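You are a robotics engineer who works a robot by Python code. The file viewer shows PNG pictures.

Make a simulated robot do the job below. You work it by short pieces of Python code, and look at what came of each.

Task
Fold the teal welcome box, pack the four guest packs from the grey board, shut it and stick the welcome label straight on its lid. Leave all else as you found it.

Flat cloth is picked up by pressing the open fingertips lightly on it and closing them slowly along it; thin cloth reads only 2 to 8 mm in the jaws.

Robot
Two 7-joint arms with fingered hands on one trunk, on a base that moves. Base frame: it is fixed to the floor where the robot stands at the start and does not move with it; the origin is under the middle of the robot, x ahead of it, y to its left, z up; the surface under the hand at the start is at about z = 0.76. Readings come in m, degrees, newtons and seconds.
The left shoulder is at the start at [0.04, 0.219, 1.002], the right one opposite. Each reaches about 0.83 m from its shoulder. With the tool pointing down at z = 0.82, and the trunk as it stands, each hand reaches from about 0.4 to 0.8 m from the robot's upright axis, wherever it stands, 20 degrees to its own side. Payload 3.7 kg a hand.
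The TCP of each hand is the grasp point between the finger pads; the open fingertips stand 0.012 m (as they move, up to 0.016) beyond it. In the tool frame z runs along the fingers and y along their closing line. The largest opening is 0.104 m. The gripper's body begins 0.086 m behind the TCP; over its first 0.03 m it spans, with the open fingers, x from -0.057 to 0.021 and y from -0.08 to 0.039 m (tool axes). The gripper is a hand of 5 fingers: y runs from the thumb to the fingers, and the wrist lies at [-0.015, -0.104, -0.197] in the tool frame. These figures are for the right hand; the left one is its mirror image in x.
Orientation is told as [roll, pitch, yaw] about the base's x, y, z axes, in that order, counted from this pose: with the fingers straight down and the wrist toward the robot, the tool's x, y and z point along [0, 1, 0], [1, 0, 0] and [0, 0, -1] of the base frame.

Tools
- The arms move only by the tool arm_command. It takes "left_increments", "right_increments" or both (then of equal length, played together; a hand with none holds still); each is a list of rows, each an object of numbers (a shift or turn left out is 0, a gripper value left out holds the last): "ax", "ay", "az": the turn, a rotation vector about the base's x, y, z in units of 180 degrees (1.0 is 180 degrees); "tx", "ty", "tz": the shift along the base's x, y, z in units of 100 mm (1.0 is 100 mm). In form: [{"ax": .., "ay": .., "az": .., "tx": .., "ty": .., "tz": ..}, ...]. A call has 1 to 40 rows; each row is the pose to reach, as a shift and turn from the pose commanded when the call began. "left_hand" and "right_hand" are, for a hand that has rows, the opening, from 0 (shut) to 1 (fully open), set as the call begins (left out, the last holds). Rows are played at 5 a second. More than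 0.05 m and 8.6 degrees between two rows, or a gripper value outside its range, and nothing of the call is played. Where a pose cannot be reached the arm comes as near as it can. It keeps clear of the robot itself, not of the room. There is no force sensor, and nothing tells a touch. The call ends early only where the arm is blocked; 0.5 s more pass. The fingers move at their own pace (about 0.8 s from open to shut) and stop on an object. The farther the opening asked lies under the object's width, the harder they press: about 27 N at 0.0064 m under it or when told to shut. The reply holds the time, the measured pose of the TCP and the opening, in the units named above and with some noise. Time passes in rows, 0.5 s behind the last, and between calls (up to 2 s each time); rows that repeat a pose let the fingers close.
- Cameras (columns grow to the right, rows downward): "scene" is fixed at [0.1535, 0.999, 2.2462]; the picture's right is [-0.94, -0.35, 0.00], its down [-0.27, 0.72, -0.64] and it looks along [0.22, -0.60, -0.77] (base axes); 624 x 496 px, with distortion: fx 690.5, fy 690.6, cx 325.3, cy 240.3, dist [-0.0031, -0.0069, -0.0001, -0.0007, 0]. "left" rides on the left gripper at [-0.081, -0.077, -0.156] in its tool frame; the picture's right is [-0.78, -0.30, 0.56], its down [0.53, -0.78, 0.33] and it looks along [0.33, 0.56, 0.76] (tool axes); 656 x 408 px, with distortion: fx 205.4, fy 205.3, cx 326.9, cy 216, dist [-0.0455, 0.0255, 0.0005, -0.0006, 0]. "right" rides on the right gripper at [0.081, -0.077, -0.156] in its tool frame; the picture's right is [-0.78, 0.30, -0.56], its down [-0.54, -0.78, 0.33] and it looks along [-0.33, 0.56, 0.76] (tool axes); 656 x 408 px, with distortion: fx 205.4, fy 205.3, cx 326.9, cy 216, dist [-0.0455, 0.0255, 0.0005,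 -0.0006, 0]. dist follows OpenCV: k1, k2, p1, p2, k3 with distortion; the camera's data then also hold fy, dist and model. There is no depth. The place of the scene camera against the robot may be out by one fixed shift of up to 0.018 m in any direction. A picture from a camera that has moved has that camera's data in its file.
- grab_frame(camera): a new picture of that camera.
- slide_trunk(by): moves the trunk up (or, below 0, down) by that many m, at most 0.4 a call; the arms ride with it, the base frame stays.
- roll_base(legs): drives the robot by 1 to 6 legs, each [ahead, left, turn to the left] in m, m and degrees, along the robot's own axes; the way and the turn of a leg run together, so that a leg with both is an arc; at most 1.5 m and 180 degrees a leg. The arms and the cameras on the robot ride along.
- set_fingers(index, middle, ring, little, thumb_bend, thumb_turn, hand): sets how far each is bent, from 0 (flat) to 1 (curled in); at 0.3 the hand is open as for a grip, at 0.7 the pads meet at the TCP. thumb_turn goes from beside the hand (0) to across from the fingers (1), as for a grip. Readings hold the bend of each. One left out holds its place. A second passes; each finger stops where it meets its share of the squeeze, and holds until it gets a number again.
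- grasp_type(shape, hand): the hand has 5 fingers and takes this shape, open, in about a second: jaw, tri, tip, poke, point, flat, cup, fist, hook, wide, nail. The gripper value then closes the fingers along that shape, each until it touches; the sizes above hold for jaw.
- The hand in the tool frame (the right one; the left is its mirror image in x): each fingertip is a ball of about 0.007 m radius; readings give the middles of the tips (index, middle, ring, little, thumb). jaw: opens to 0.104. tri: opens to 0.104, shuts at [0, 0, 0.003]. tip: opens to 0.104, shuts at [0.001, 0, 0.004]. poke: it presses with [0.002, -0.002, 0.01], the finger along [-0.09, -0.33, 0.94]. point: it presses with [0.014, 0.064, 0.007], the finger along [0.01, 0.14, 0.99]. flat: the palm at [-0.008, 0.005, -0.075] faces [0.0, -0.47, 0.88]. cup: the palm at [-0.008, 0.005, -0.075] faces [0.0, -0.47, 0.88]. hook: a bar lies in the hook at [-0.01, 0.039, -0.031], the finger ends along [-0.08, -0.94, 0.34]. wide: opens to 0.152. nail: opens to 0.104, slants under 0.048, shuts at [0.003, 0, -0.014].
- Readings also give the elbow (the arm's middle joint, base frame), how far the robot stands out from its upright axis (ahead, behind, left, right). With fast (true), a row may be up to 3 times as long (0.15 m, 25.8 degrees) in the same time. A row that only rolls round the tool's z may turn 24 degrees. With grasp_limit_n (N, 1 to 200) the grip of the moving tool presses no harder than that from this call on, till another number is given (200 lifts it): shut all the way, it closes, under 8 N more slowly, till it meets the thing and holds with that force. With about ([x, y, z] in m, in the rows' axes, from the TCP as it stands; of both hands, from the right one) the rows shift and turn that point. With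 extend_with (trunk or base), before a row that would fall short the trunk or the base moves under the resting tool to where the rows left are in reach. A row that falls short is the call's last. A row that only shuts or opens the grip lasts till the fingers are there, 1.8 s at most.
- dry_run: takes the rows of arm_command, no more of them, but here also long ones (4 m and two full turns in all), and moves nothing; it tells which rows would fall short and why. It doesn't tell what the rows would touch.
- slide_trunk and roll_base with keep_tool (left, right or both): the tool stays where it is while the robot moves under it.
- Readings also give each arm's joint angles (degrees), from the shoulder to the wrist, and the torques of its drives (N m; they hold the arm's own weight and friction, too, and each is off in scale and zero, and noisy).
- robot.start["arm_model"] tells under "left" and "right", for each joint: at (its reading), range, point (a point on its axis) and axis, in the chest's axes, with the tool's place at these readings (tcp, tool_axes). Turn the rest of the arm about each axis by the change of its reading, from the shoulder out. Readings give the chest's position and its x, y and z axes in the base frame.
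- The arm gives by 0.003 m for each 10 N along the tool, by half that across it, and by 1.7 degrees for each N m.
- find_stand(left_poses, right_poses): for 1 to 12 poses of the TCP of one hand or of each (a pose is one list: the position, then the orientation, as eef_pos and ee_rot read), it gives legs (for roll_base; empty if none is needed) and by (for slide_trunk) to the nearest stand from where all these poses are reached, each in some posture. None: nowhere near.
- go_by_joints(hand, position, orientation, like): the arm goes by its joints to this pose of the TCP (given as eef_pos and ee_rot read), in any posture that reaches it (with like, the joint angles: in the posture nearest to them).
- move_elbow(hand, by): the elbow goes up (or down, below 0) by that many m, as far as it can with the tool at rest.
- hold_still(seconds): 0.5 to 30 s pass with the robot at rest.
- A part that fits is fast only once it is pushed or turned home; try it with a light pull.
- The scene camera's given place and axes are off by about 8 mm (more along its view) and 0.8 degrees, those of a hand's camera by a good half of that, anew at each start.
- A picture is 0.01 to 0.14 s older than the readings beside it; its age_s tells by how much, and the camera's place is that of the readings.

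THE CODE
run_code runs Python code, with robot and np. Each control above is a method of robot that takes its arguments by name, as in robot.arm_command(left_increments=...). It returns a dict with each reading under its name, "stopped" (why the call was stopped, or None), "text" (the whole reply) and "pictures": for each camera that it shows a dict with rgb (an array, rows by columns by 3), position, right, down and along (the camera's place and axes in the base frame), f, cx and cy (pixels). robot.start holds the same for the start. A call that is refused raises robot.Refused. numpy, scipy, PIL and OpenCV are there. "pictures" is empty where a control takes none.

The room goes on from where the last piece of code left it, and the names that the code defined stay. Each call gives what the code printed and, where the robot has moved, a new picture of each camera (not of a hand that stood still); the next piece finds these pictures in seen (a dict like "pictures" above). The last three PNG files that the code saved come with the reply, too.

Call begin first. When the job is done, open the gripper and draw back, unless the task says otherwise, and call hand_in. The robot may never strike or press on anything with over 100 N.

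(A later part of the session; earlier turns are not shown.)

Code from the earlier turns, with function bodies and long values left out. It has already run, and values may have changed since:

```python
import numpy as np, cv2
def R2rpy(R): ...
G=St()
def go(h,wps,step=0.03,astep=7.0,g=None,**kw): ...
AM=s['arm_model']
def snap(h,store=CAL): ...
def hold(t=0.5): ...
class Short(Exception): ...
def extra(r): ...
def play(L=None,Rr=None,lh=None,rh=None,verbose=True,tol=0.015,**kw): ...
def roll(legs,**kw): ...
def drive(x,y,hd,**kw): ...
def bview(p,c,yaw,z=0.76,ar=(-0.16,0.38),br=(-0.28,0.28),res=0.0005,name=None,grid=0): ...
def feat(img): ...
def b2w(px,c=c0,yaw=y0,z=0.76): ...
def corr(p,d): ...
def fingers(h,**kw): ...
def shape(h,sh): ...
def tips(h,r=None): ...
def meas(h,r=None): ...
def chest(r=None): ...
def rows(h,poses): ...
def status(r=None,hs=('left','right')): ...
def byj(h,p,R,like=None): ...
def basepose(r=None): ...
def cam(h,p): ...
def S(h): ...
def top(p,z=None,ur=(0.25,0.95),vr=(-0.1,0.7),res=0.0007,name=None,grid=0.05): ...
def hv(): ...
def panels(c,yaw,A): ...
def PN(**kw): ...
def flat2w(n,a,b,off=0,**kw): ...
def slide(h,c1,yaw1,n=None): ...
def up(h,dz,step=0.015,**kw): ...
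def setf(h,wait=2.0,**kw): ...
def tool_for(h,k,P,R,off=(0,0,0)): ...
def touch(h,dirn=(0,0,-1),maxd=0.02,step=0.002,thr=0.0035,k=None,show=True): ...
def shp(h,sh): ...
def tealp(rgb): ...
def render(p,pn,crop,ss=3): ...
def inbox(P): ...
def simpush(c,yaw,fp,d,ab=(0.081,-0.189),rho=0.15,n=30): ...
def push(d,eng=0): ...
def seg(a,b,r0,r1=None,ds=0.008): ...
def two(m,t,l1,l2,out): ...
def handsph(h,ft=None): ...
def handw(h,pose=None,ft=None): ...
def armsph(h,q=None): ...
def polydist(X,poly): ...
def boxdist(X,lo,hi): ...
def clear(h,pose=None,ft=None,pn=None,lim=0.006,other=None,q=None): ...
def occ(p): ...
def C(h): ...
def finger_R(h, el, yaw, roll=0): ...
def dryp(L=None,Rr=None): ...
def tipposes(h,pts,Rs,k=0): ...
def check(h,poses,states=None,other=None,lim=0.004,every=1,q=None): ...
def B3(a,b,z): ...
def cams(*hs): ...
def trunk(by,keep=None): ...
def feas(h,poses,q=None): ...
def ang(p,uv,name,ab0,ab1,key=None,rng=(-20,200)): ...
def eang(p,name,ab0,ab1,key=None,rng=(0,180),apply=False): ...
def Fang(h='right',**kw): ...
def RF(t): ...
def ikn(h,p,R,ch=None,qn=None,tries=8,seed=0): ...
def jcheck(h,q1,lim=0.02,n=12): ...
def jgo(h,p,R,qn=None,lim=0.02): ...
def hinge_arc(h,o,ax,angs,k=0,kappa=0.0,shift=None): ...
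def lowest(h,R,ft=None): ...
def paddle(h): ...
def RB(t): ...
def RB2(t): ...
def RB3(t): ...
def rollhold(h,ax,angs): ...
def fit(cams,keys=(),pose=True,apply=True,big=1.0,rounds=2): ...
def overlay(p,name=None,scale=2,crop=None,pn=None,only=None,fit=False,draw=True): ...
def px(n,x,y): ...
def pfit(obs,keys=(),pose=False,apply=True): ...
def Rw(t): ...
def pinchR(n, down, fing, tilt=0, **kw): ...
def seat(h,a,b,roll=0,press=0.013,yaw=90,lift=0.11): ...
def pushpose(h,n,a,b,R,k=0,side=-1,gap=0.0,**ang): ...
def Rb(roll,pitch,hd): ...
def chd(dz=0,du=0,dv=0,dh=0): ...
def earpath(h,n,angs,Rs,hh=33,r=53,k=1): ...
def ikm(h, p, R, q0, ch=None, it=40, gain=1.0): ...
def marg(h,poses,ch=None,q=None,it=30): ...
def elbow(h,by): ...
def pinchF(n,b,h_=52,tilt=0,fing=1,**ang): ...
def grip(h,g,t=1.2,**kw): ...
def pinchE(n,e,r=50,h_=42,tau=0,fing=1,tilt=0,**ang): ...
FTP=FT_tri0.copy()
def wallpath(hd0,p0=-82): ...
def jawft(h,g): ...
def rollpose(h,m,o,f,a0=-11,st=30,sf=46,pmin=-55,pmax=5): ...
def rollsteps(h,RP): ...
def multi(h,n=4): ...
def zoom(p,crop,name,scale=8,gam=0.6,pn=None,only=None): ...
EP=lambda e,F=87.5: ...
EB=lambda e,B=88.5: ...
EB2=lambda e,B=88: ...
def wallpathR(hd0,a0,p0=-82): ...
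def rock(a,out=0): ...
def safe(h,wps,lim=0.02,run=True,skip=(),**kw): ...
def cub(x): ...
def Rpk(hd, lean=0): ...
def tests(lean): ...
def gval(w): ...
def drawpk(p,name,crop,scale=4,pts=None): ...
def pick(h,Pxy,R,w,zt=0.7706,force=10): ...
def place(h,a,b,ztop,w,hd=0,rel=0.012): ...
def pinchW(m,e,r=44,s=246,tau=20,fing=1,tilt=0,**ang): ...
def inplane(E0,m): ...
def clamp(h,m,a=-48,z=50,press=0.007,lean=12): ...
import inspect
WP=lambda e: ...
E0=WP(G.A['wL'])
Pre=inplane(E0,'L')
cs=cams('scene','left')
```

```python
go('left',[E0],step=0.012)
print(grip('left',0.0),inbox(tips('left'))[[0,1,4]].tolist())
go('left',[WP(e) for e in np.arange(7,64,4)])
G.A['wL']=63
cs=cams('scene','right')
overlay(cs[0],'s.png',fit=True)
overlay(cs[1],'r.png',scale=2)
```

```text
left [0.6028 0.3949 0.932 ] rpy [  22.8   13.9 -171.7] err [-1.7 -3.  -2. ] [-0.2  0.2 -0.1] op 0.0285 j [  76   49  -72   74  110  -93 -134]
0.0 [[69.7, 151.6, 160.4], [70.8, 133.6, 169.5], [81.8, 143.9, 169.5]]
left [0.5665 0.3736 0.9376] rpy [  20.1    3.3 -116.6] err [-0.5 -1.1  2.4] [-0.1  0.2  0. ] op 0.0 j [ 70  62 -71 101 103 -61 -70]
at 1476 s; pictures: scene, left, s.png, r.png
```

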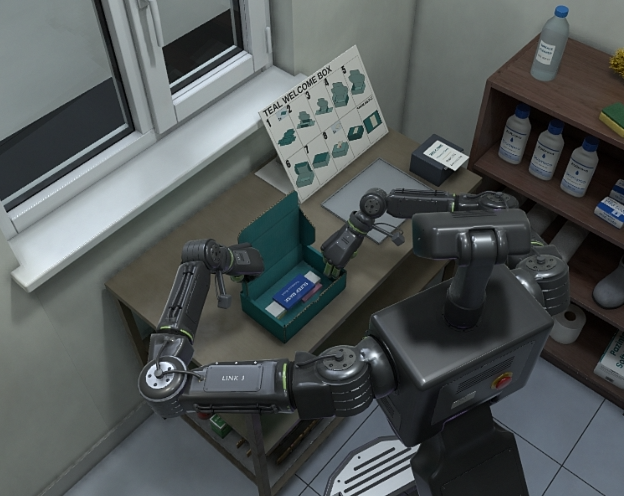

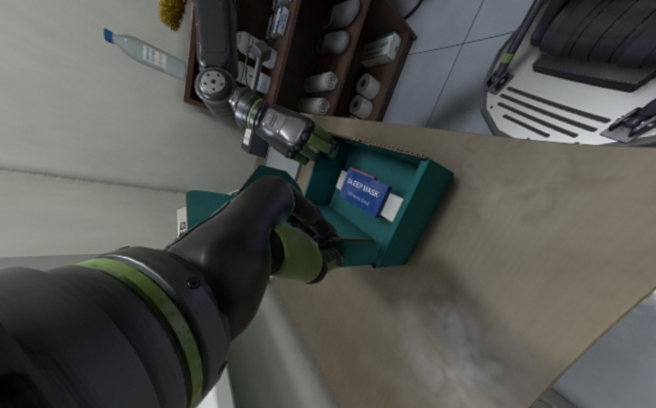

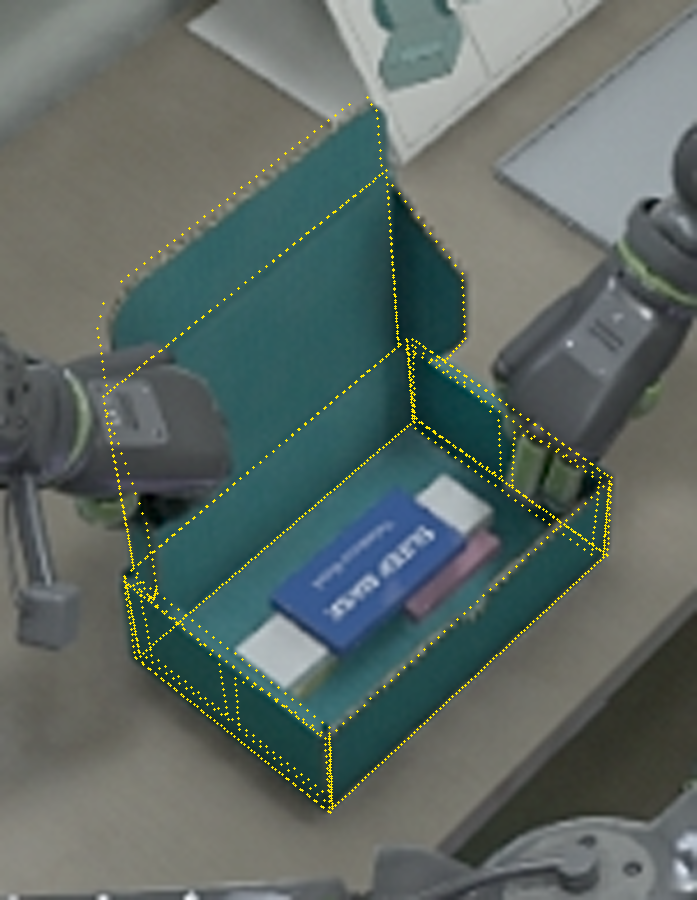

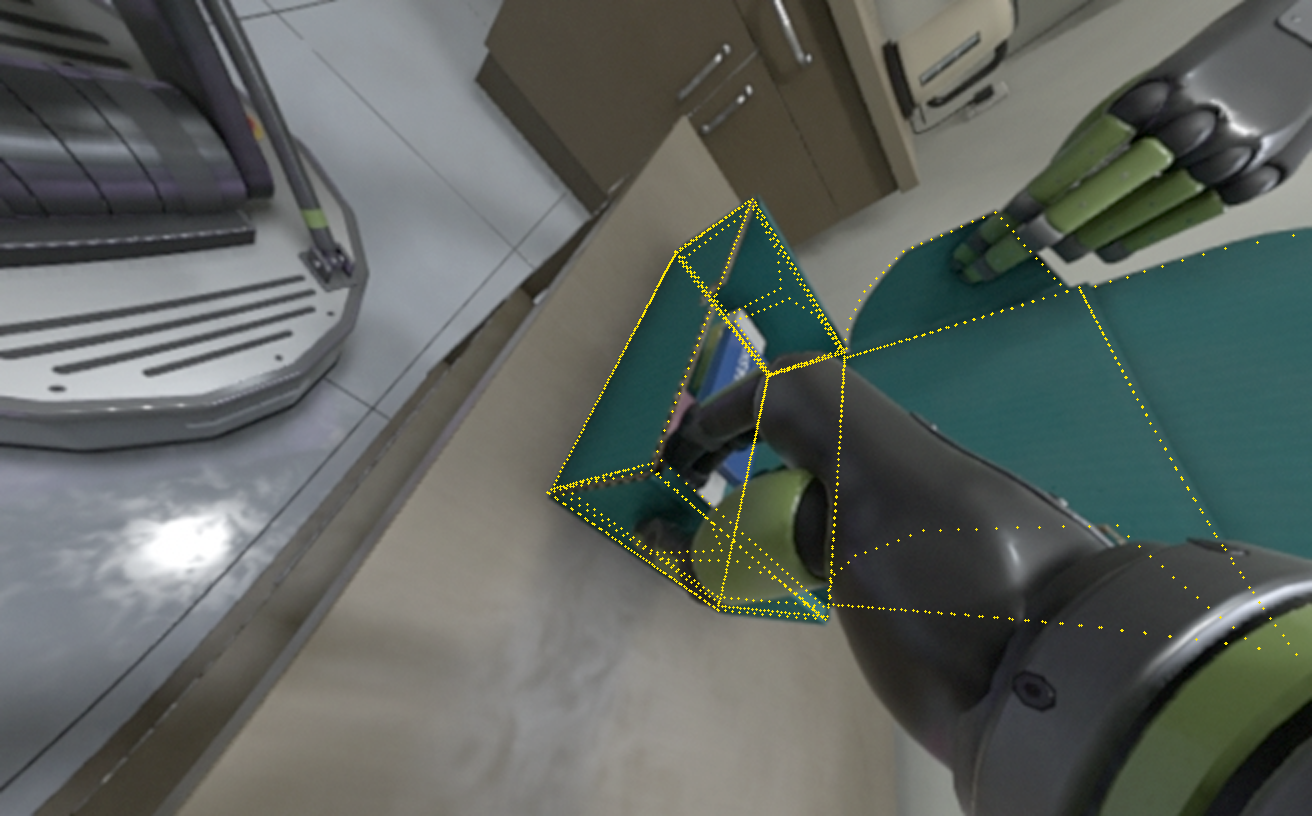

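```python
go('left',[WP(e) for e in np.arange(66,131,4)])
hold(6)
G.A['wL']=130
overlay(C('right'),'r.png',scale=2)
go('left',[pinchW('L',e,tau=22,tilt=np.interp(e,[97,130],[-3,-9.6])) for e in np.linspace(126,97,8)])
G.A['wL']=97
grip('left',0.28)
print(inbox(tips('left')))
p_=G.cmd['left']
go('left',[(p_[0]+[-0.022,0.003,0.052],p_[1])],step=0.012)
hold(1.0)
cs=cams()
overlay(cs[0],'s.png',fit=True)
overlay(cs[1],'l.png',scale=2)
print([eang(c,'wL',(215,169),(245,169),rng=(60,130)) for c in cs])
```

```text
left [0.5716 0.3248 0.9356] rpy [ 20.7  -7.7 -54.8] err [ 0.1 -1.6  0.6] [ 0.  -0.  -0.2] op 0.0 j [ 67  54 -73 120  37 -66  32]
left [0.5613 0.3476 0.9363] rpy [ 19.9  -2.8 -85.1] err [-0.8 -1.9  0.9] [-0.2  0.1  0.2] op 0.0 j [ 71  63 -76 114  72 -47 -16]
[[ 31.5  74.6 167.3]
 [ 47.9  77.1 175. ]
 [ 39.2 108.5 234.5]
 [ 47.6 110.3 243.1]
 [ 35.1 120.7 169.6]]
left [0.5402 0.3502 0.9874] rpy [ 20.1  -2.8 -85. ] err [ 0.1 -2.3  0. ] [-0.2 -0.1  0.3] op 0.0308 j [ 76  65 -73 120  76 -54 -13]
[(98.0, 0.16), (98.5, 0.39), (83.0, 0.0)]
at 1493 s; pictures: scene, left, r.png, s.png, l.png
```

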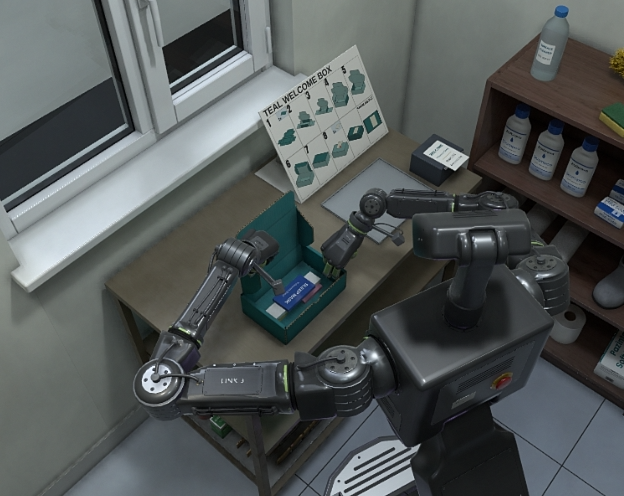

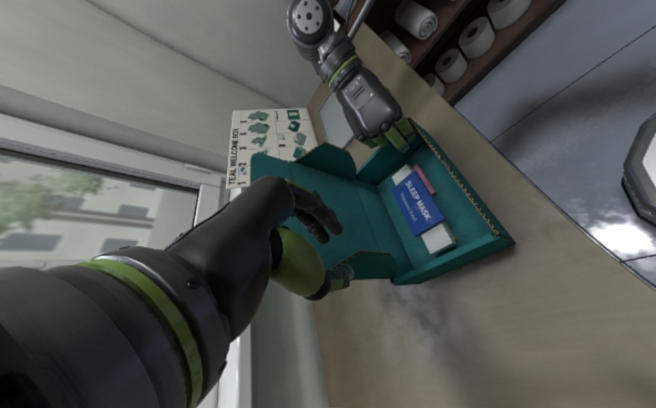

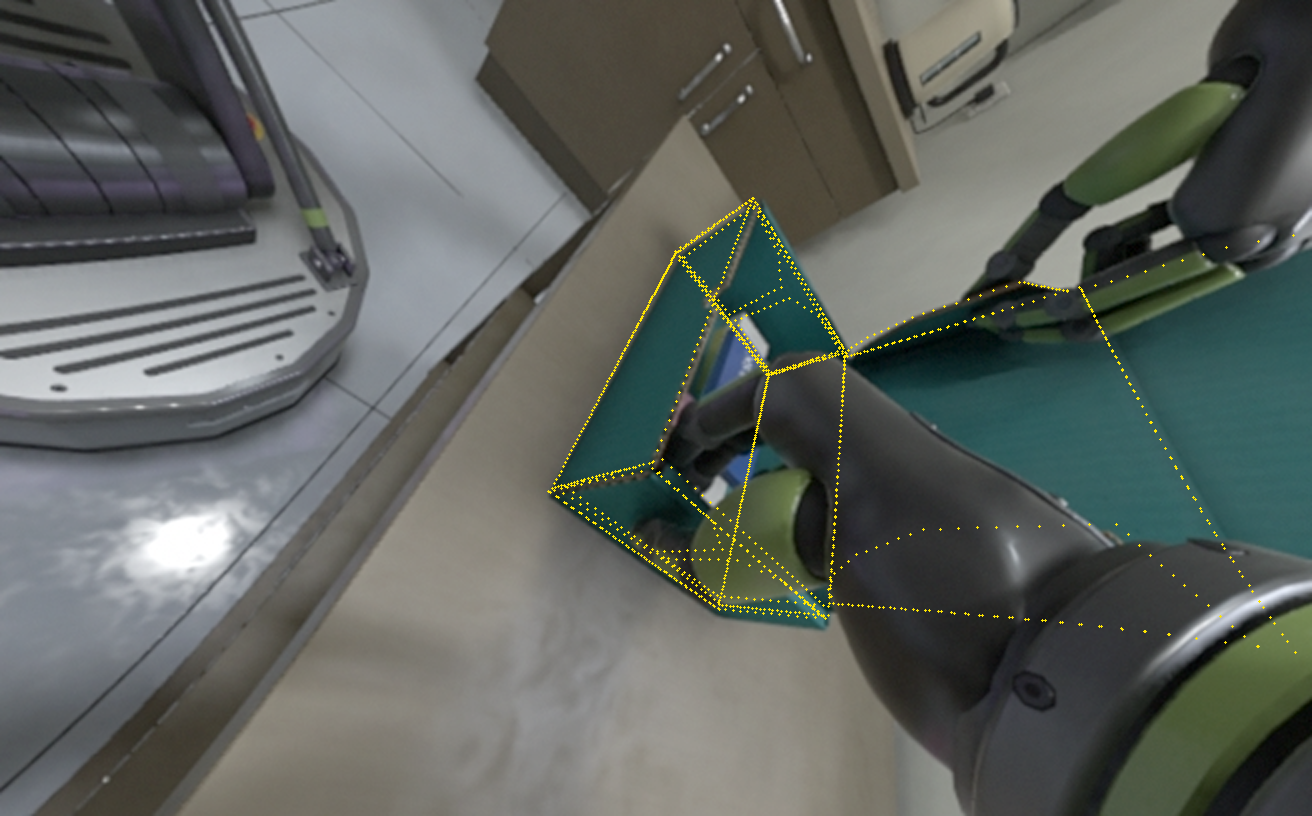

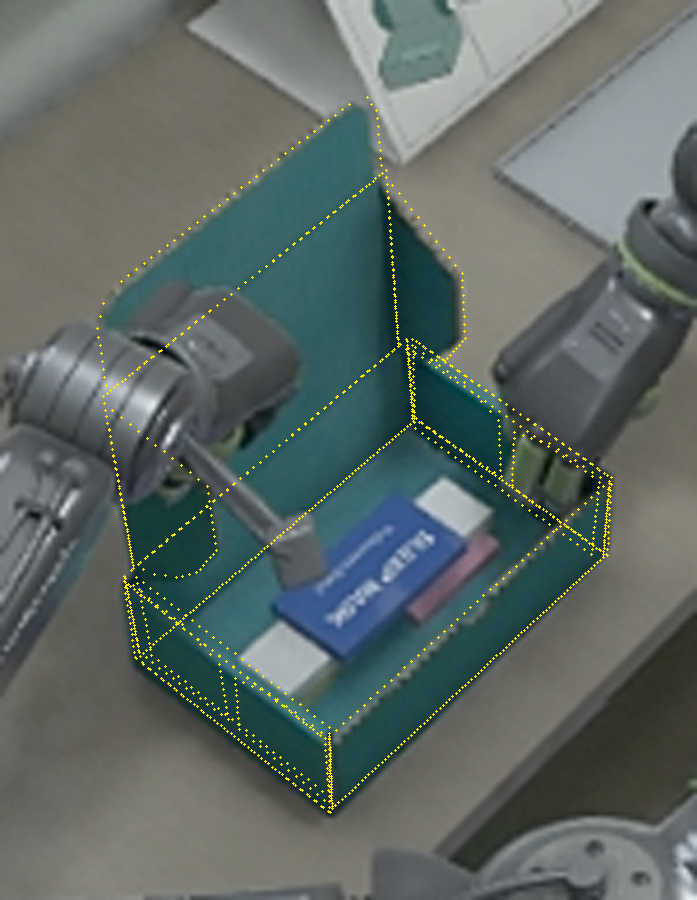

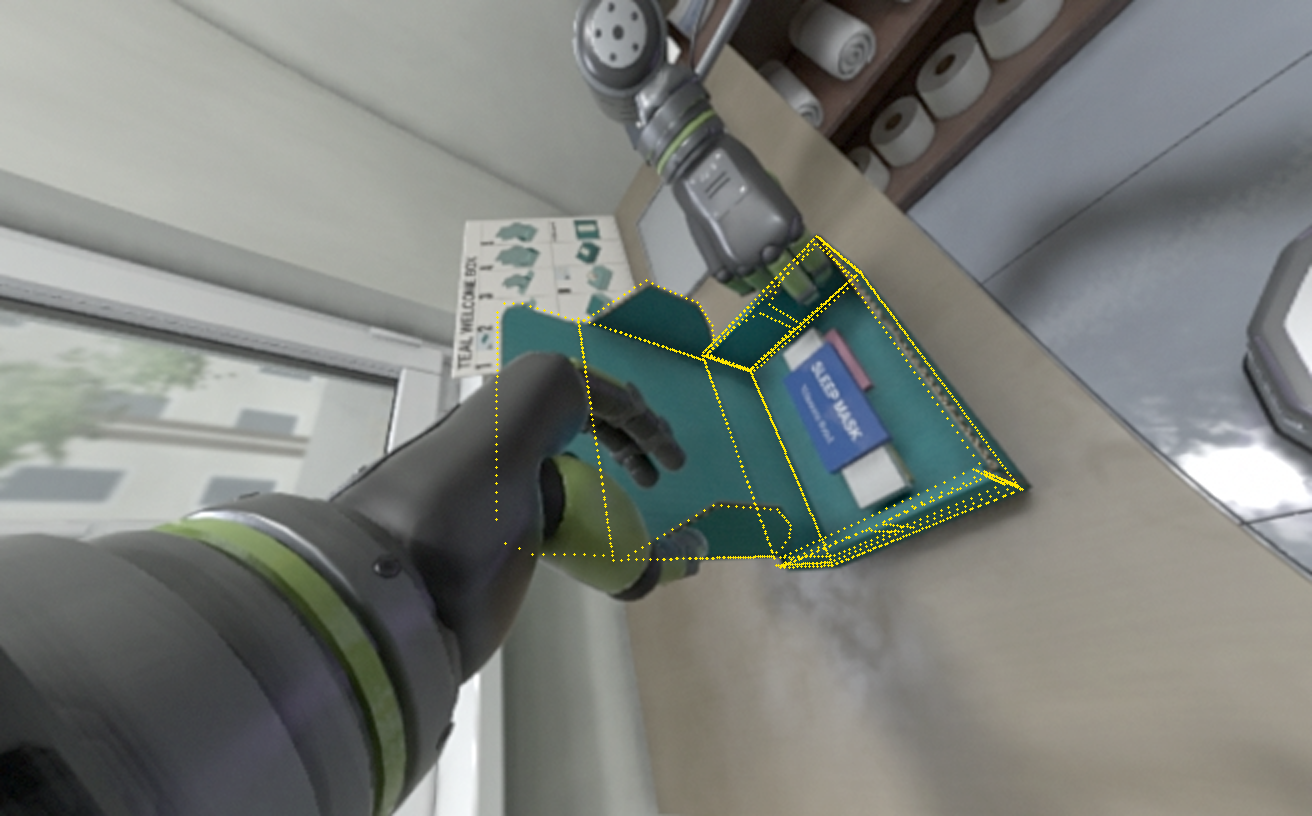

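```python
G.A['wL']=98.3
safe('left',[(B3(-40,110,270),Rb(5,-10,-55))],lim=0.004)
cs=cams()
fit(cs,('lid','T','wL','wR'))
overlay(cs[0],'s.png',fit=True)
overlay(cs[1],'l.png',scale=2)
```

```text
left [0.4863 0.3606 1.0324] rpy [  5.1 -10.1 -56.2] err [ 1.  -0.9 -0.6] [-0.  -0.1  0.1] op 0.0308 j [ 78  70 -66 134  67 -63  32]
fit [0.521  0.2537] -0.5 {'lid': 0.4, 'T': 0.2, 'wL': 99.7, 'wR': 103.6}
at 1495 s; pictures: scene, left, s.png, l.png
```

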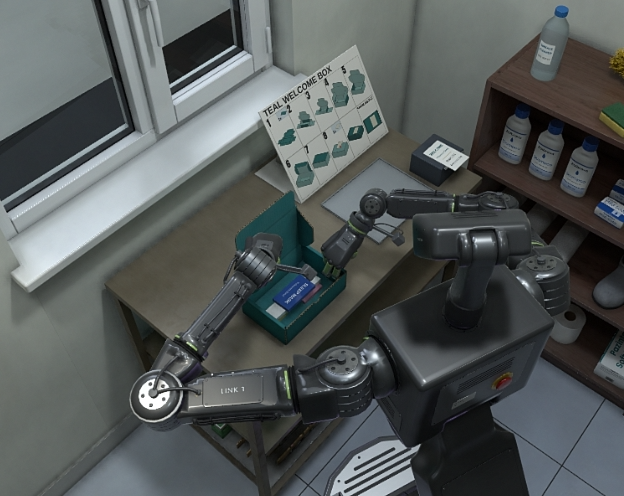

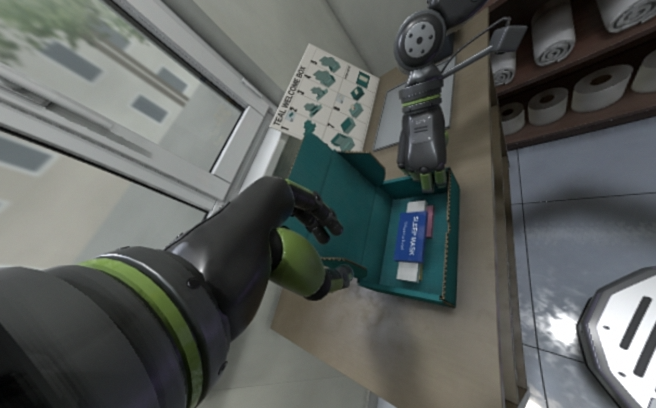

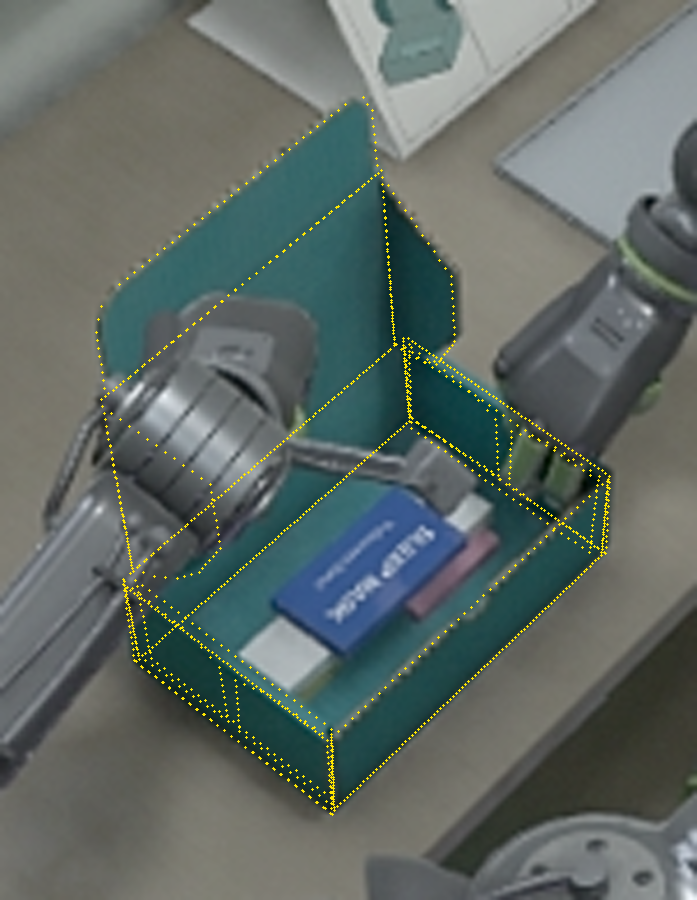

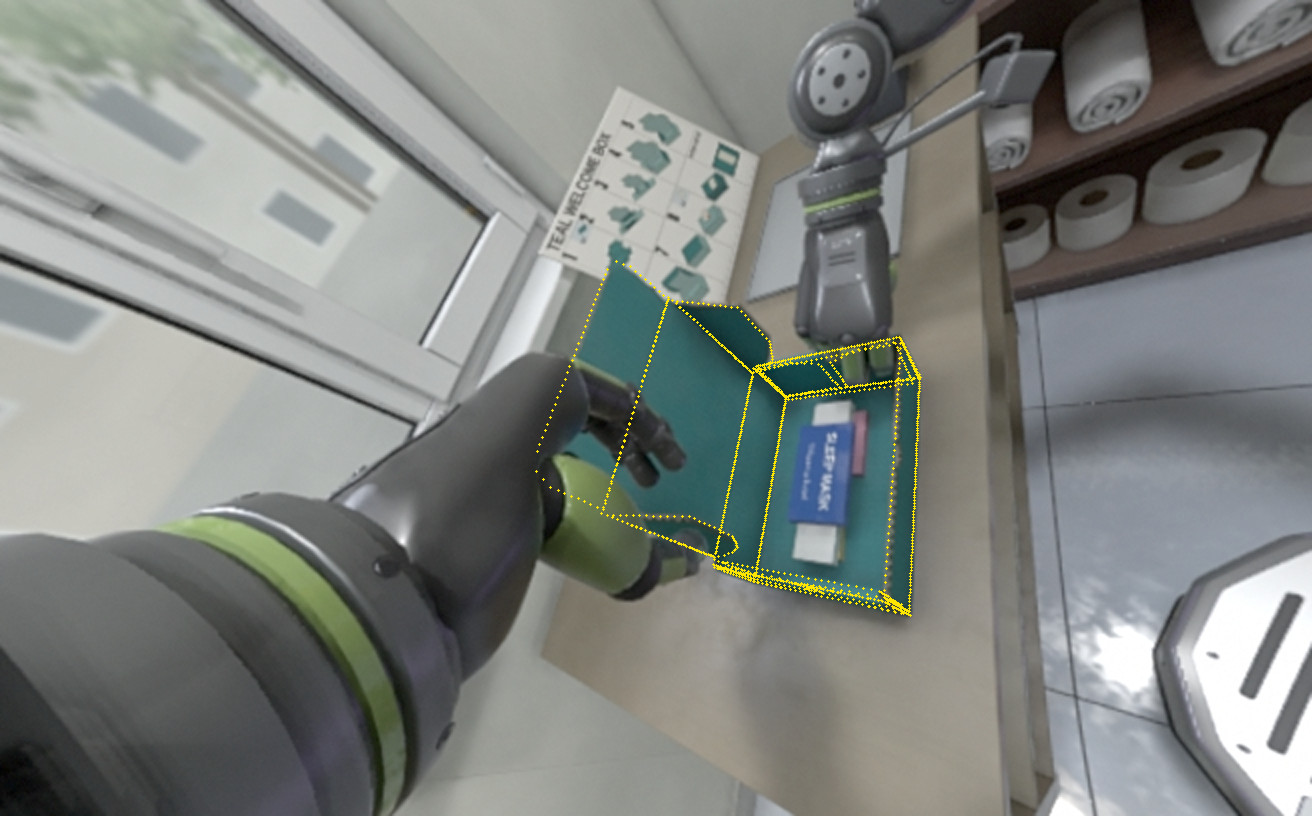

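```python
G.A['wR']=100
def pinchT(e,b=20,r=46,tau=0,tilt=0,**ang):
    ang=dict(ang);ang['T']=e;t=np.radians(tau)
    return flat2w('T',291.5+r,b,0,**ang),pinchR('T',(-np.cos(t),-np.sin(t)),-1,tilt,**ang)
print(AM['left']['range'])
oth=np.vstack([handw('right')[0],armsph('right')])
for tau,b in ((0,10),(25,20),(45,40),(70,70)):
  for t0,t1 in ((0,0),(15,-15),(-15,15)):
    Ps=[pinchT(e,b,tau=tau,tilt=np.interp(e,[0,100],[t0,t1])) for e in (0,25,50,75,100)]
    w,m,Q=marg('left',Ps)
    cl={}
    for e,p_,q in zip((0,25,50,75,100),Ps,Q):
        for k,v in clear('left',p_,ft=FTP,pn=PN(T=e),q=q,other=oth).items():
            if not k.startswith('T:'): cl[k]=min(v,cl.get(k,99))
    print(tau,b,t0,t1,w,m,np.round(R2rpy(Ps[0][1])),np.round(Q[0]),np.round(Q[-1]),cl)
```

```text
[[-66.0, 170.0], [-23.0, 147.0], [-147.0, 147.0], [2.0, 144.0], [-164.0, 164.0], [-115.0, 115.0], [-172.0, 172.0]]
0 10 0 0 0.0 4 [-0.  2. -1.] [ 106.   31. -102.   94.   69.  -82.   86.] [  20.   15.  -54.   86. -112.  -79.  107.] {'OTHER:cam': 18}
0 10 15 -15 0.0 3 [ 0. 17. -1.] [ 106.   28. -102.   79.   86.  -83.   72.] [  25.   13.  -56.   70. -125.  -91.  118.] {'base:wrist': 3, 'base:arm': 2, 'F:wrist': -30, 'F:cam': -15, 'F:arm': -29, 'table:wrist': -5, 'table:arm': -5, 'OTHER:cam': -5}
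0 10 -15 15 0.0 5 [ -0. -13.  -1.] [ 105.   31. -104.  105.   51.  -86.   98.] [ 17.  16. -52.  99. -96. -72.  92.] {}
25 20 0 0 0.0 16 [-25.   2.  -1.] [ 86.  47. -79. 106.  58. -71.  91.] [  24.   35.  -64.   95. -109.  -70.  127.] {'F:wrist': -3, 'F:arm': -1, 'eFL:wrist': -2, 'eFL:arm': 0, 'oL:wrist': -2, 'oL:arm': 0, 'sL:wrist': 0, 'sL:arm': 3, 'iL:wrist': 0, 'iL:arm': 3}
25 20 15 -15 0.0 16 [-26.  16.  -7.] [ 90.  45. -80.  93.  79. -70.  75.] [  29.   29.  -67.   77. -121.  -86.  138.] {'base:wrist': -4, 'base:arm': -4, 'F:wrist': -42, 'F:arm': -39, 'eFL:wrist': -34, 'eFL:arm': -34, 'oL:wrist': -32, 'oL:arm': -32, 'sL:wrist': -25, 'sL:arm': -16, 'iL:wrist': -33, 'iL:arm': -33, 'table:wrist': -2, 'table:arm': -2}
25 20 -15 15 0.0 16 [-26. -12.   6.] [ 82.  47. -79. 115.  36. -79. 104.] [ 19.  37. -56. 109. -91. -57. 111.] {}
45 40 0 0 0.0 18 [-45.   2.  -1.] [ 66.  58. -62. 112.  54. -54.  94.] [  41.   48.  -84.   94. -109.  -73.  150.] {'wL:little': 4}
45 40 15 -15 0.0 15 [-46.  13. -11.] [ 71.  56. -64.  99.  82. -54.  71.] [  42.   39.  -86.   77. -116.  -91.  157.] {'F:cam': 1, 'eFL:wrist': -1, 'eFL:cam': 1, 'eFL:arm': -3, 'wL:little': -6, 'wL:ring': -7, 'wL:ringtip': -1, 'oL:wrist': -4, 'oL:cam': 0, 'oL:arm': -7, 'sL:wrist': -4, 'sL:arm': -7, 'iL:wrist': 3, 'iL:cam': 6, 'iL:arm': -2, 'table:wrist': 4, 'table:arm': 3}
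45 40 -15 15 0.0 17 [-46.  -9.  10.] [ 59.  55. -59. 121.  27. -64. 111.] [  28.   54.  -64.  108. -101.  -49.  141.] {}
70 70 0 0 0.0 28 [-70.   2.  -1.] [ 44.  68. -51. 113.  50. -21. 104.] [ 12.  34. -19.  82.  -2.  61.  42.] {'wL:thumb': -9}
70 70 15 -15 0.0 31 [-71.   7. -15.] [ 47.  64. -50. 100. 109. -29.  46.] [ 21.  31. -33.  67.  14.  81.  31.] {'wL:thumb': -10, 'wL:ring': 3}
70 70 -15 15 0.0 22 [-70.  -3.  14.] [ 24.  55. -29. 122.  17. -41. 120.] [  8.  40. -16.  95. -13.  43.  54.] {'wL:thumb': -8}
at 1495 s; pictures: none, as the robot has not moved
```

```python
TP=lambda e,**k:pinchT(e,20,tau=25,tilt=np.interp(e,[0,100],[-12,15]),**k)
E0=TP(0)
n=PN()['T'][1][0][:,2];z=E0[1][:,2];d=z-n*(z@n);d/=np.linalg.norm(d);Pre=(E0[0]-d*0.05,E0[1])
safe('left',[(B3(-10,80,325),Rb(-10,-12,-25)),Pre],lim=0.01)
print(inbox(tips('left')))
cs=cams('scene','left')
overlay(cs[0],'s.png',fit=True)
overlay(cs[1],'l.png',scale=2)
```

```text
left [0.6075 0.2903 1.0684] rpy [-25.1  -8.7   4.8] err [ 0.6 -3.7 -2.2] [0.2 0.1 0.3] op 0.0308 j [ 81  48 -68 114  45 -83  94]
[[109.3  29.4 308.9]
 [108.4  46.5 302.7]
 [ 68.8  82.5 344.5]
 [ 67.3  94.6 344.5]
 [ 64.3  34.5 299.2]]
at 1497 s; pictures: scene, left, s.png, l.png
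```

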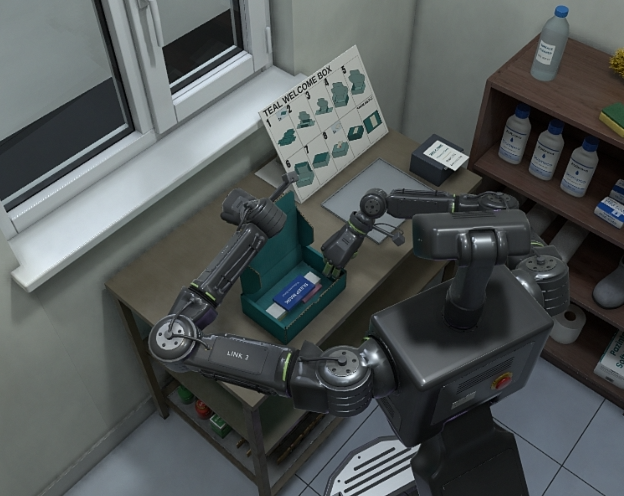

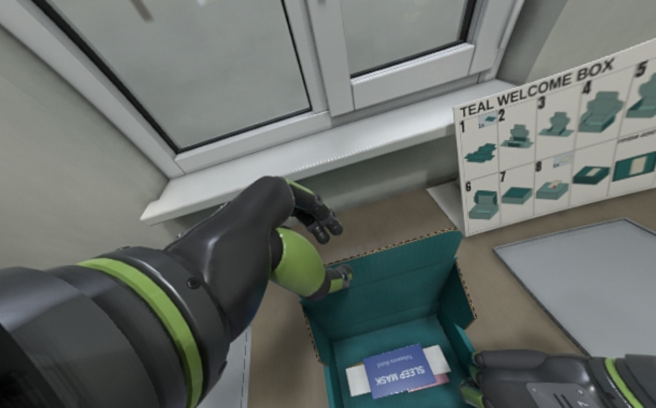

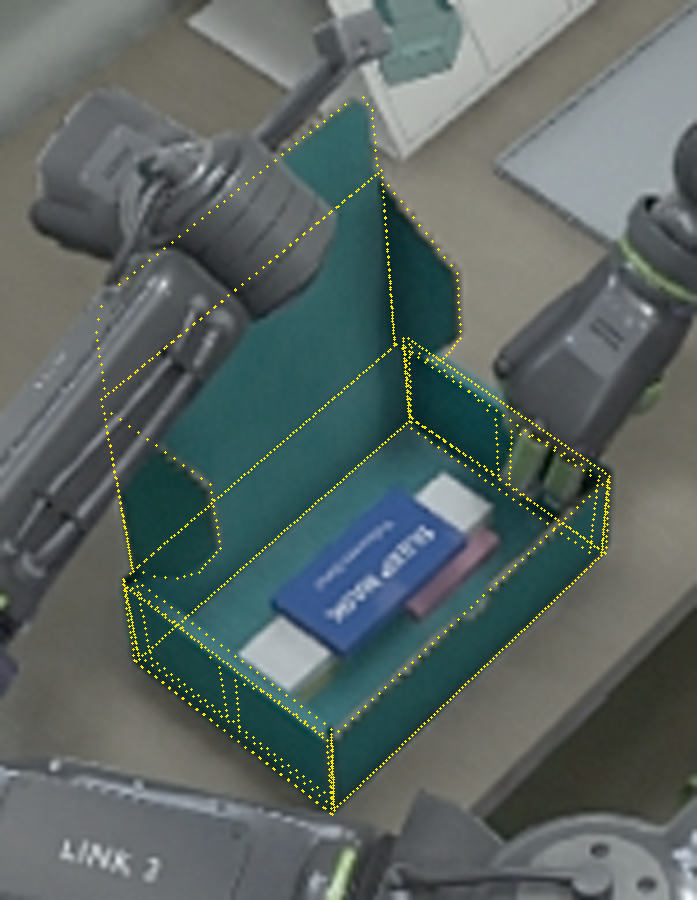

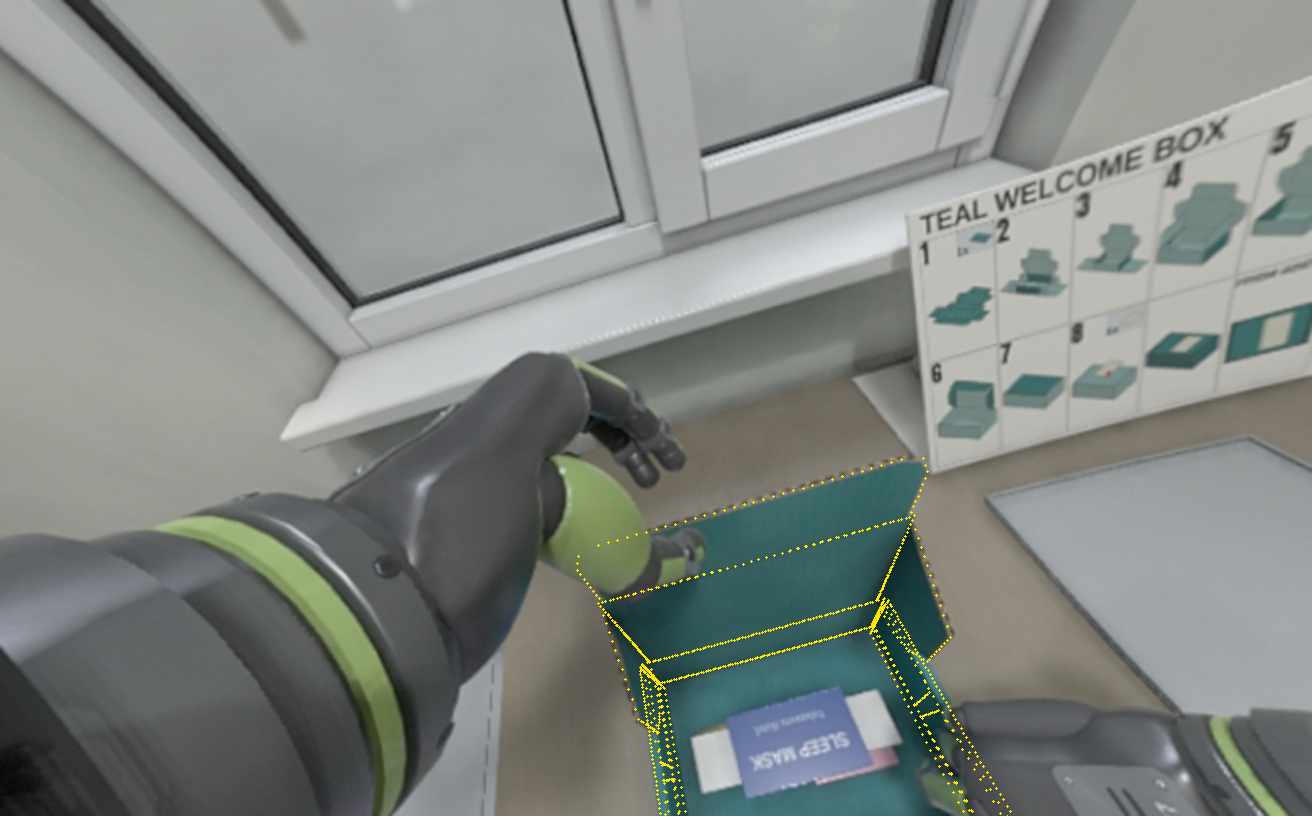

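```python
go('left',[E0],step=0.012)
print(grip('left',0.0),inbox(tips('left'))[[0,1,4]].tolist())
go('left',[TP(e) for e in np.arange(4,41,4)])
G.A['T']=40
cs=cams()
overlay(cs[0],'s.png',fit=True)
overlay(cs[1],'l.png',scale=2)
overlay(cs[2],'r.png',scale=2)
```

```text
left [0.6064 0.2714 1.0285] rpy [-25.   -9.1   4.9] err [ 1.2 -1.5  3.2] [ 0.3 -0.3  0.4] op 0.0308 j [ 77  46 -70 114  38 -81  97]
0.0 [[90.0, 10.5, 266.4], [90.9, 25.8, 260.0], [79.3, 17.7, 262.8]]
left [0.5748 0.273  1.0246] rpy [-25.1 -39.3   0.2] err [-0.5 -0.1  9. ] [ 0.2 -0.3  0.3] op 0.0 j [ 68  48 -82 129  -5 -81 105]
at 1504 s; pictures: scene, left, s.png, l.png, r.png
```

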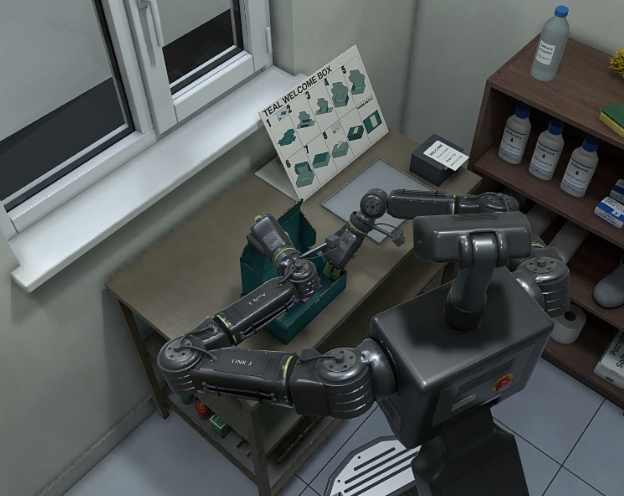

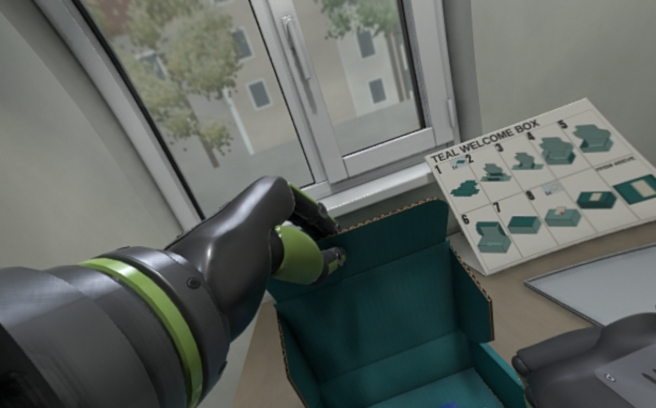

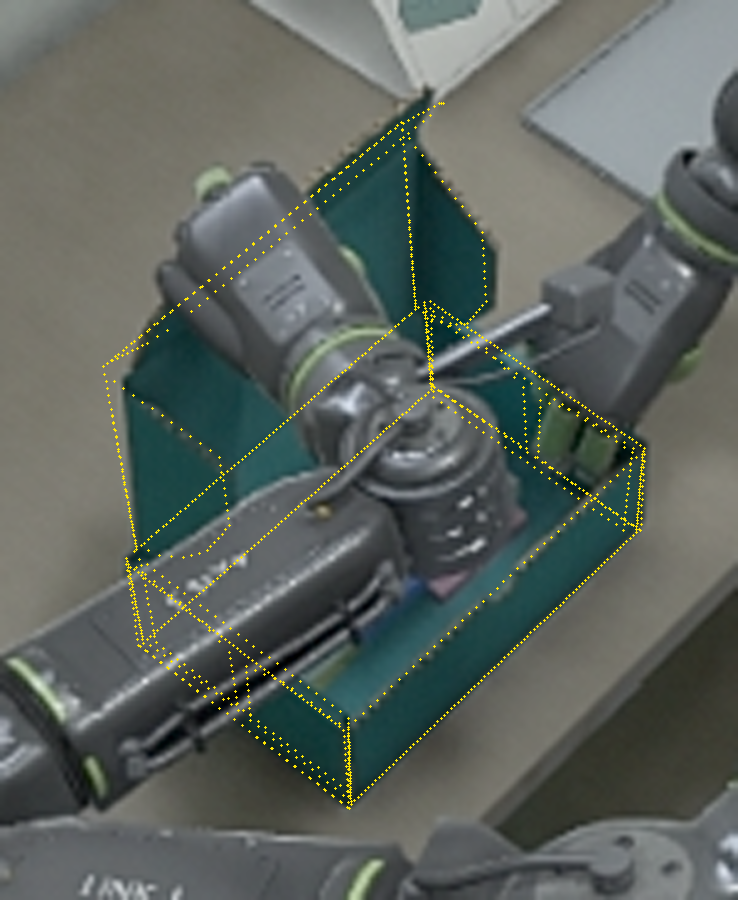

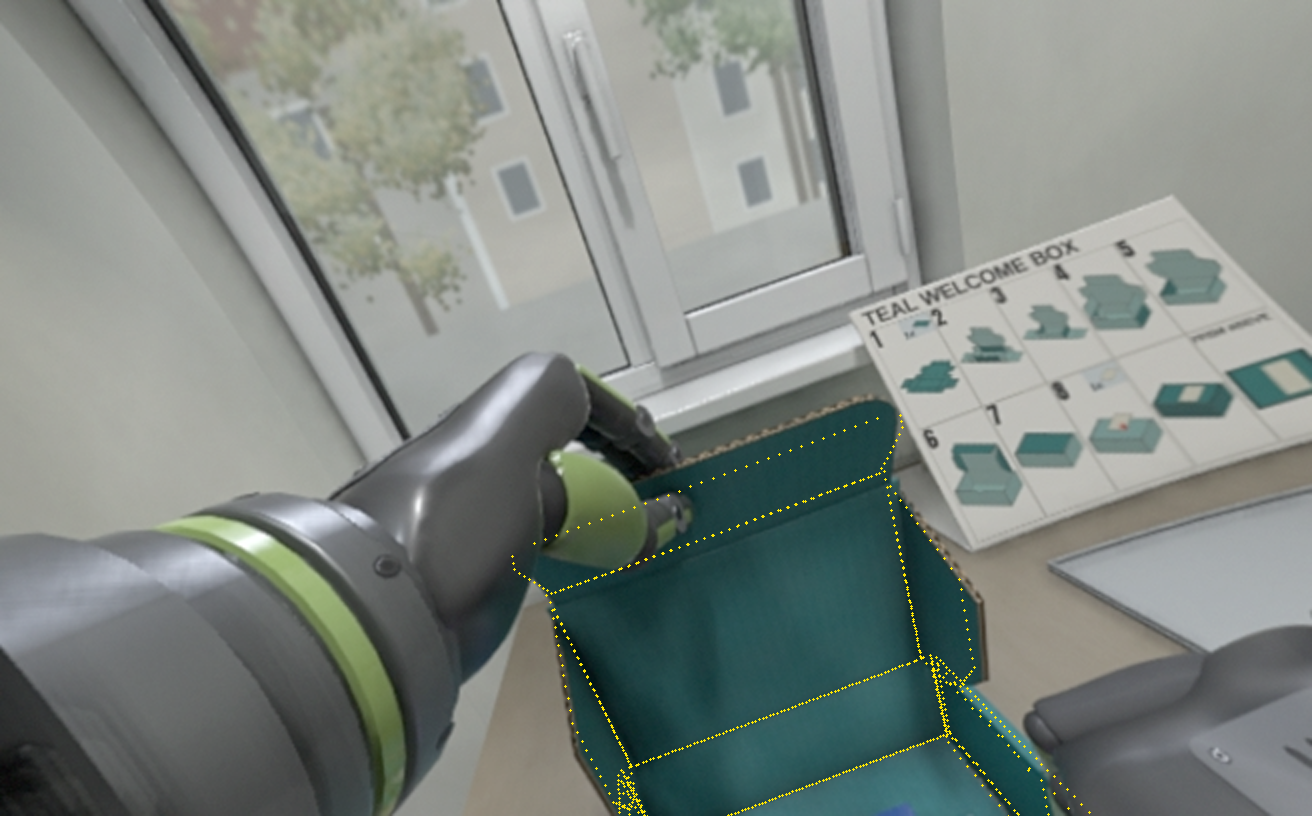

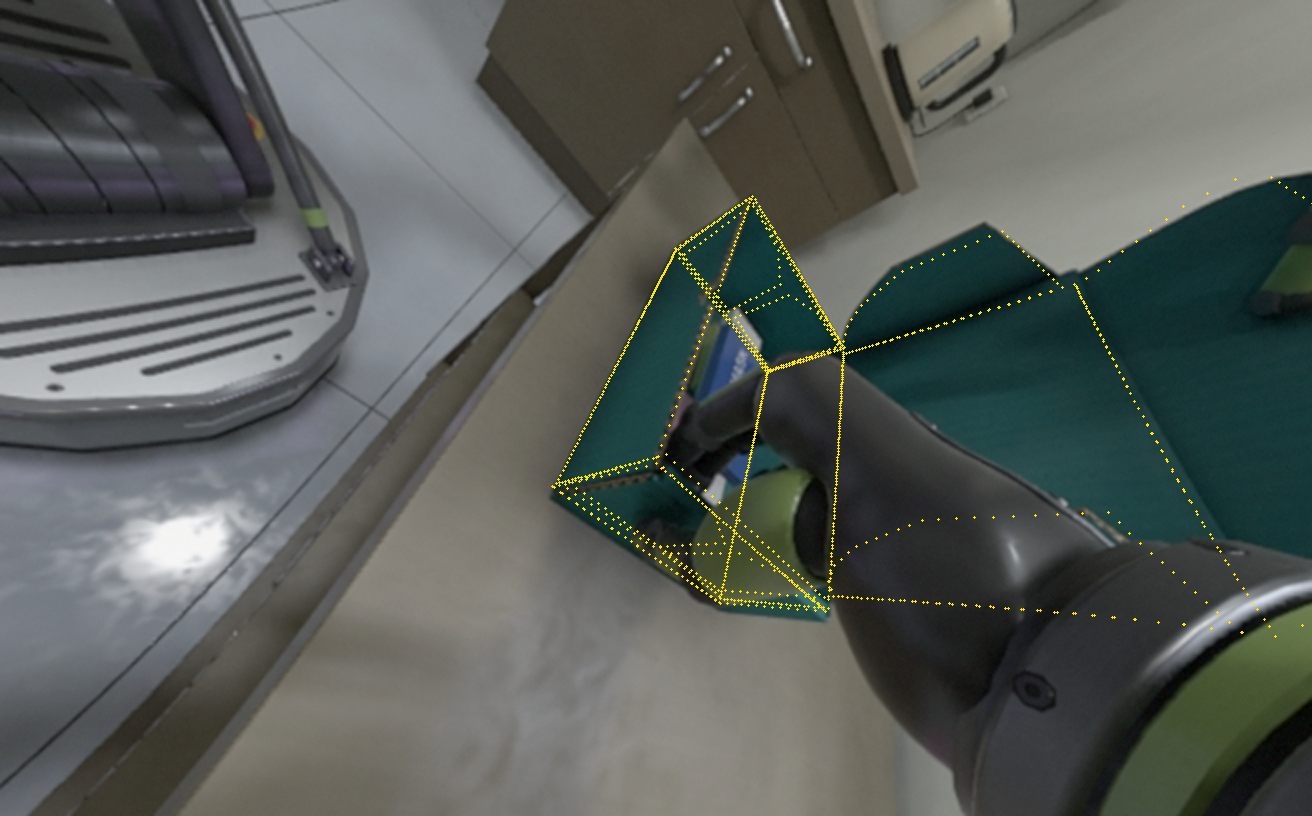

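```python
hold(1.0);status()
print(G.last['left_joint torques'] if 'left_joint torques' in G.last else [k for k in G.last if k!='pictures'])
cs=cams()
fit(cs,('lid','T'),pose=False)
print(eang(cs[1],'T',(359,-70),(359,-10),rng=(0,70)))
overlay(cs[1],'l.png',scale=2);print(chd())
```

```text
left [0.575  0.2731 1.0246] rpy [-25.1 -39.3   0.2] err [-0.3 -0.1  9. ] [ 0.2 -0.3  0.3] op 0.0 j [ 68  48 -82 129  -5 -82 105]
right [0.4744 0.1391 0.811 ] rpy [-12.6  -0.2  89.5] err [-0.3 -0.8  5. ] [ 0.2 -0.6 -0.2] op 0.0072 j [ 65  26 -80  78 100 -58 -76]
[6.38, 0.94, 0.62, 1.92, 1.23, 0.4, -0.02]
fit [0.521  0.2537] -0.5 {'lid': 3.3, 'T': 24.5}
(22.0, 0.2)
(array([0.02457947, 0.3422153 , 1.1641    ]), array([[ 0.92929946,  0.36935575,  0.00046375],
       [-0.36935575,  0.92929946,  0.0004847 ],
       [-0.0002    , -0.0006    ,  1.        ]]))
at 1505 s; pictures: scene, l.png
```

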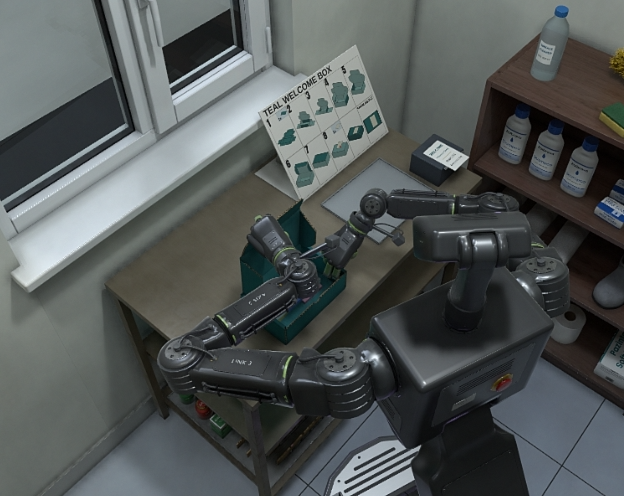

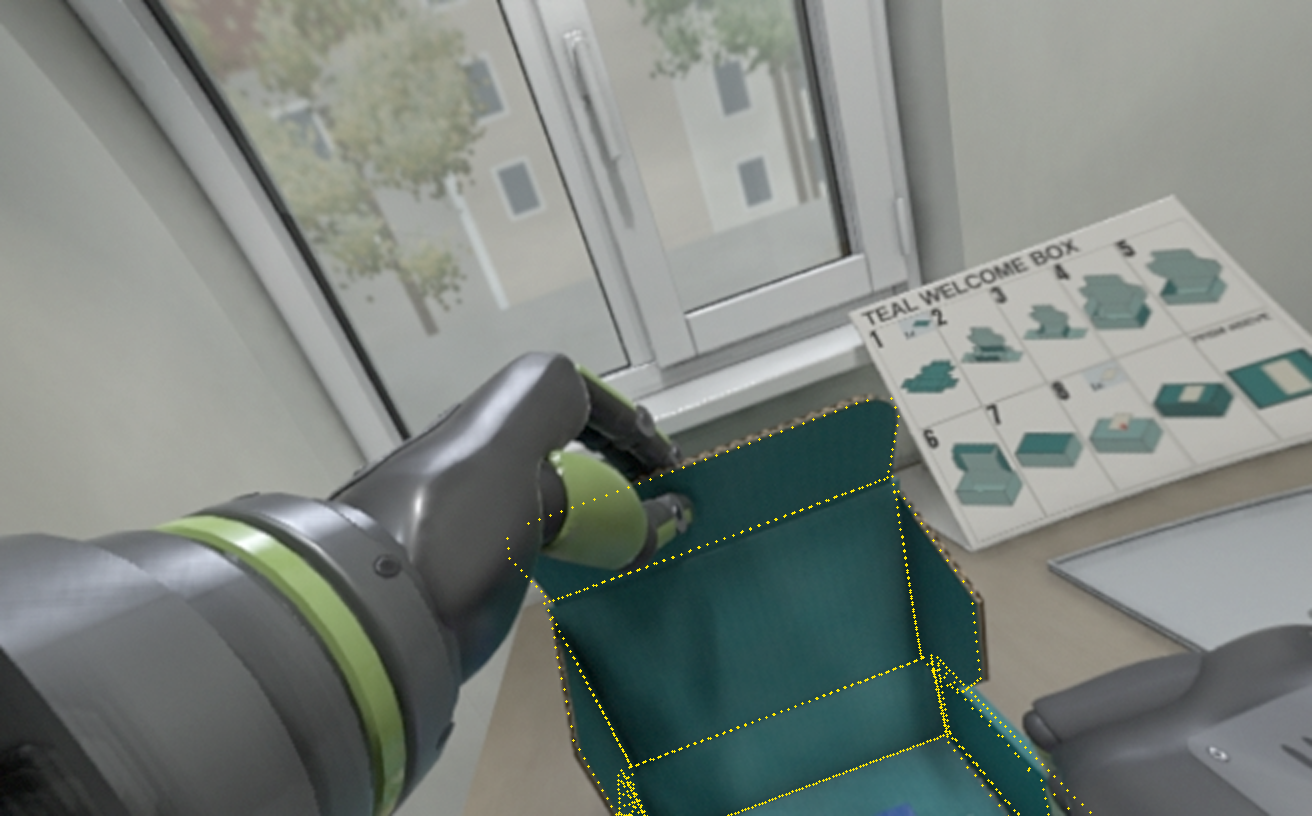

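```python
go('left',[TP(e,lid=2) for e in np.arange(42,67,4)])
G.A['T']=58
cs=cams()
fit(cs,('lid','T'),pose=False)
print(eang(cs[1],'T',(359,-70),(359,-10),rng=(20,90)))
overlay(cs[1],'l.png',scale=2);print(G.last['left_joint torques'])
```

```text
left [0.5574 0.2718 1.0057] rpy [-21.6 -60.8  -4.5] err [-0.4 -1.5  7.2] [-0.5 -0.6  0.1] op 0.0 j [ 60  47 -93 126 -42 -83 109]
fit [0.521  0.2537] -0.5 {'lid': 1.7, 'T': 61.9}
(59.5, 0.24)
[6.55, 2.68, 1.22, 2.18, 0.86, 0.53, -0.14]
at 1507 s; pictures: scene, left, l.png
```

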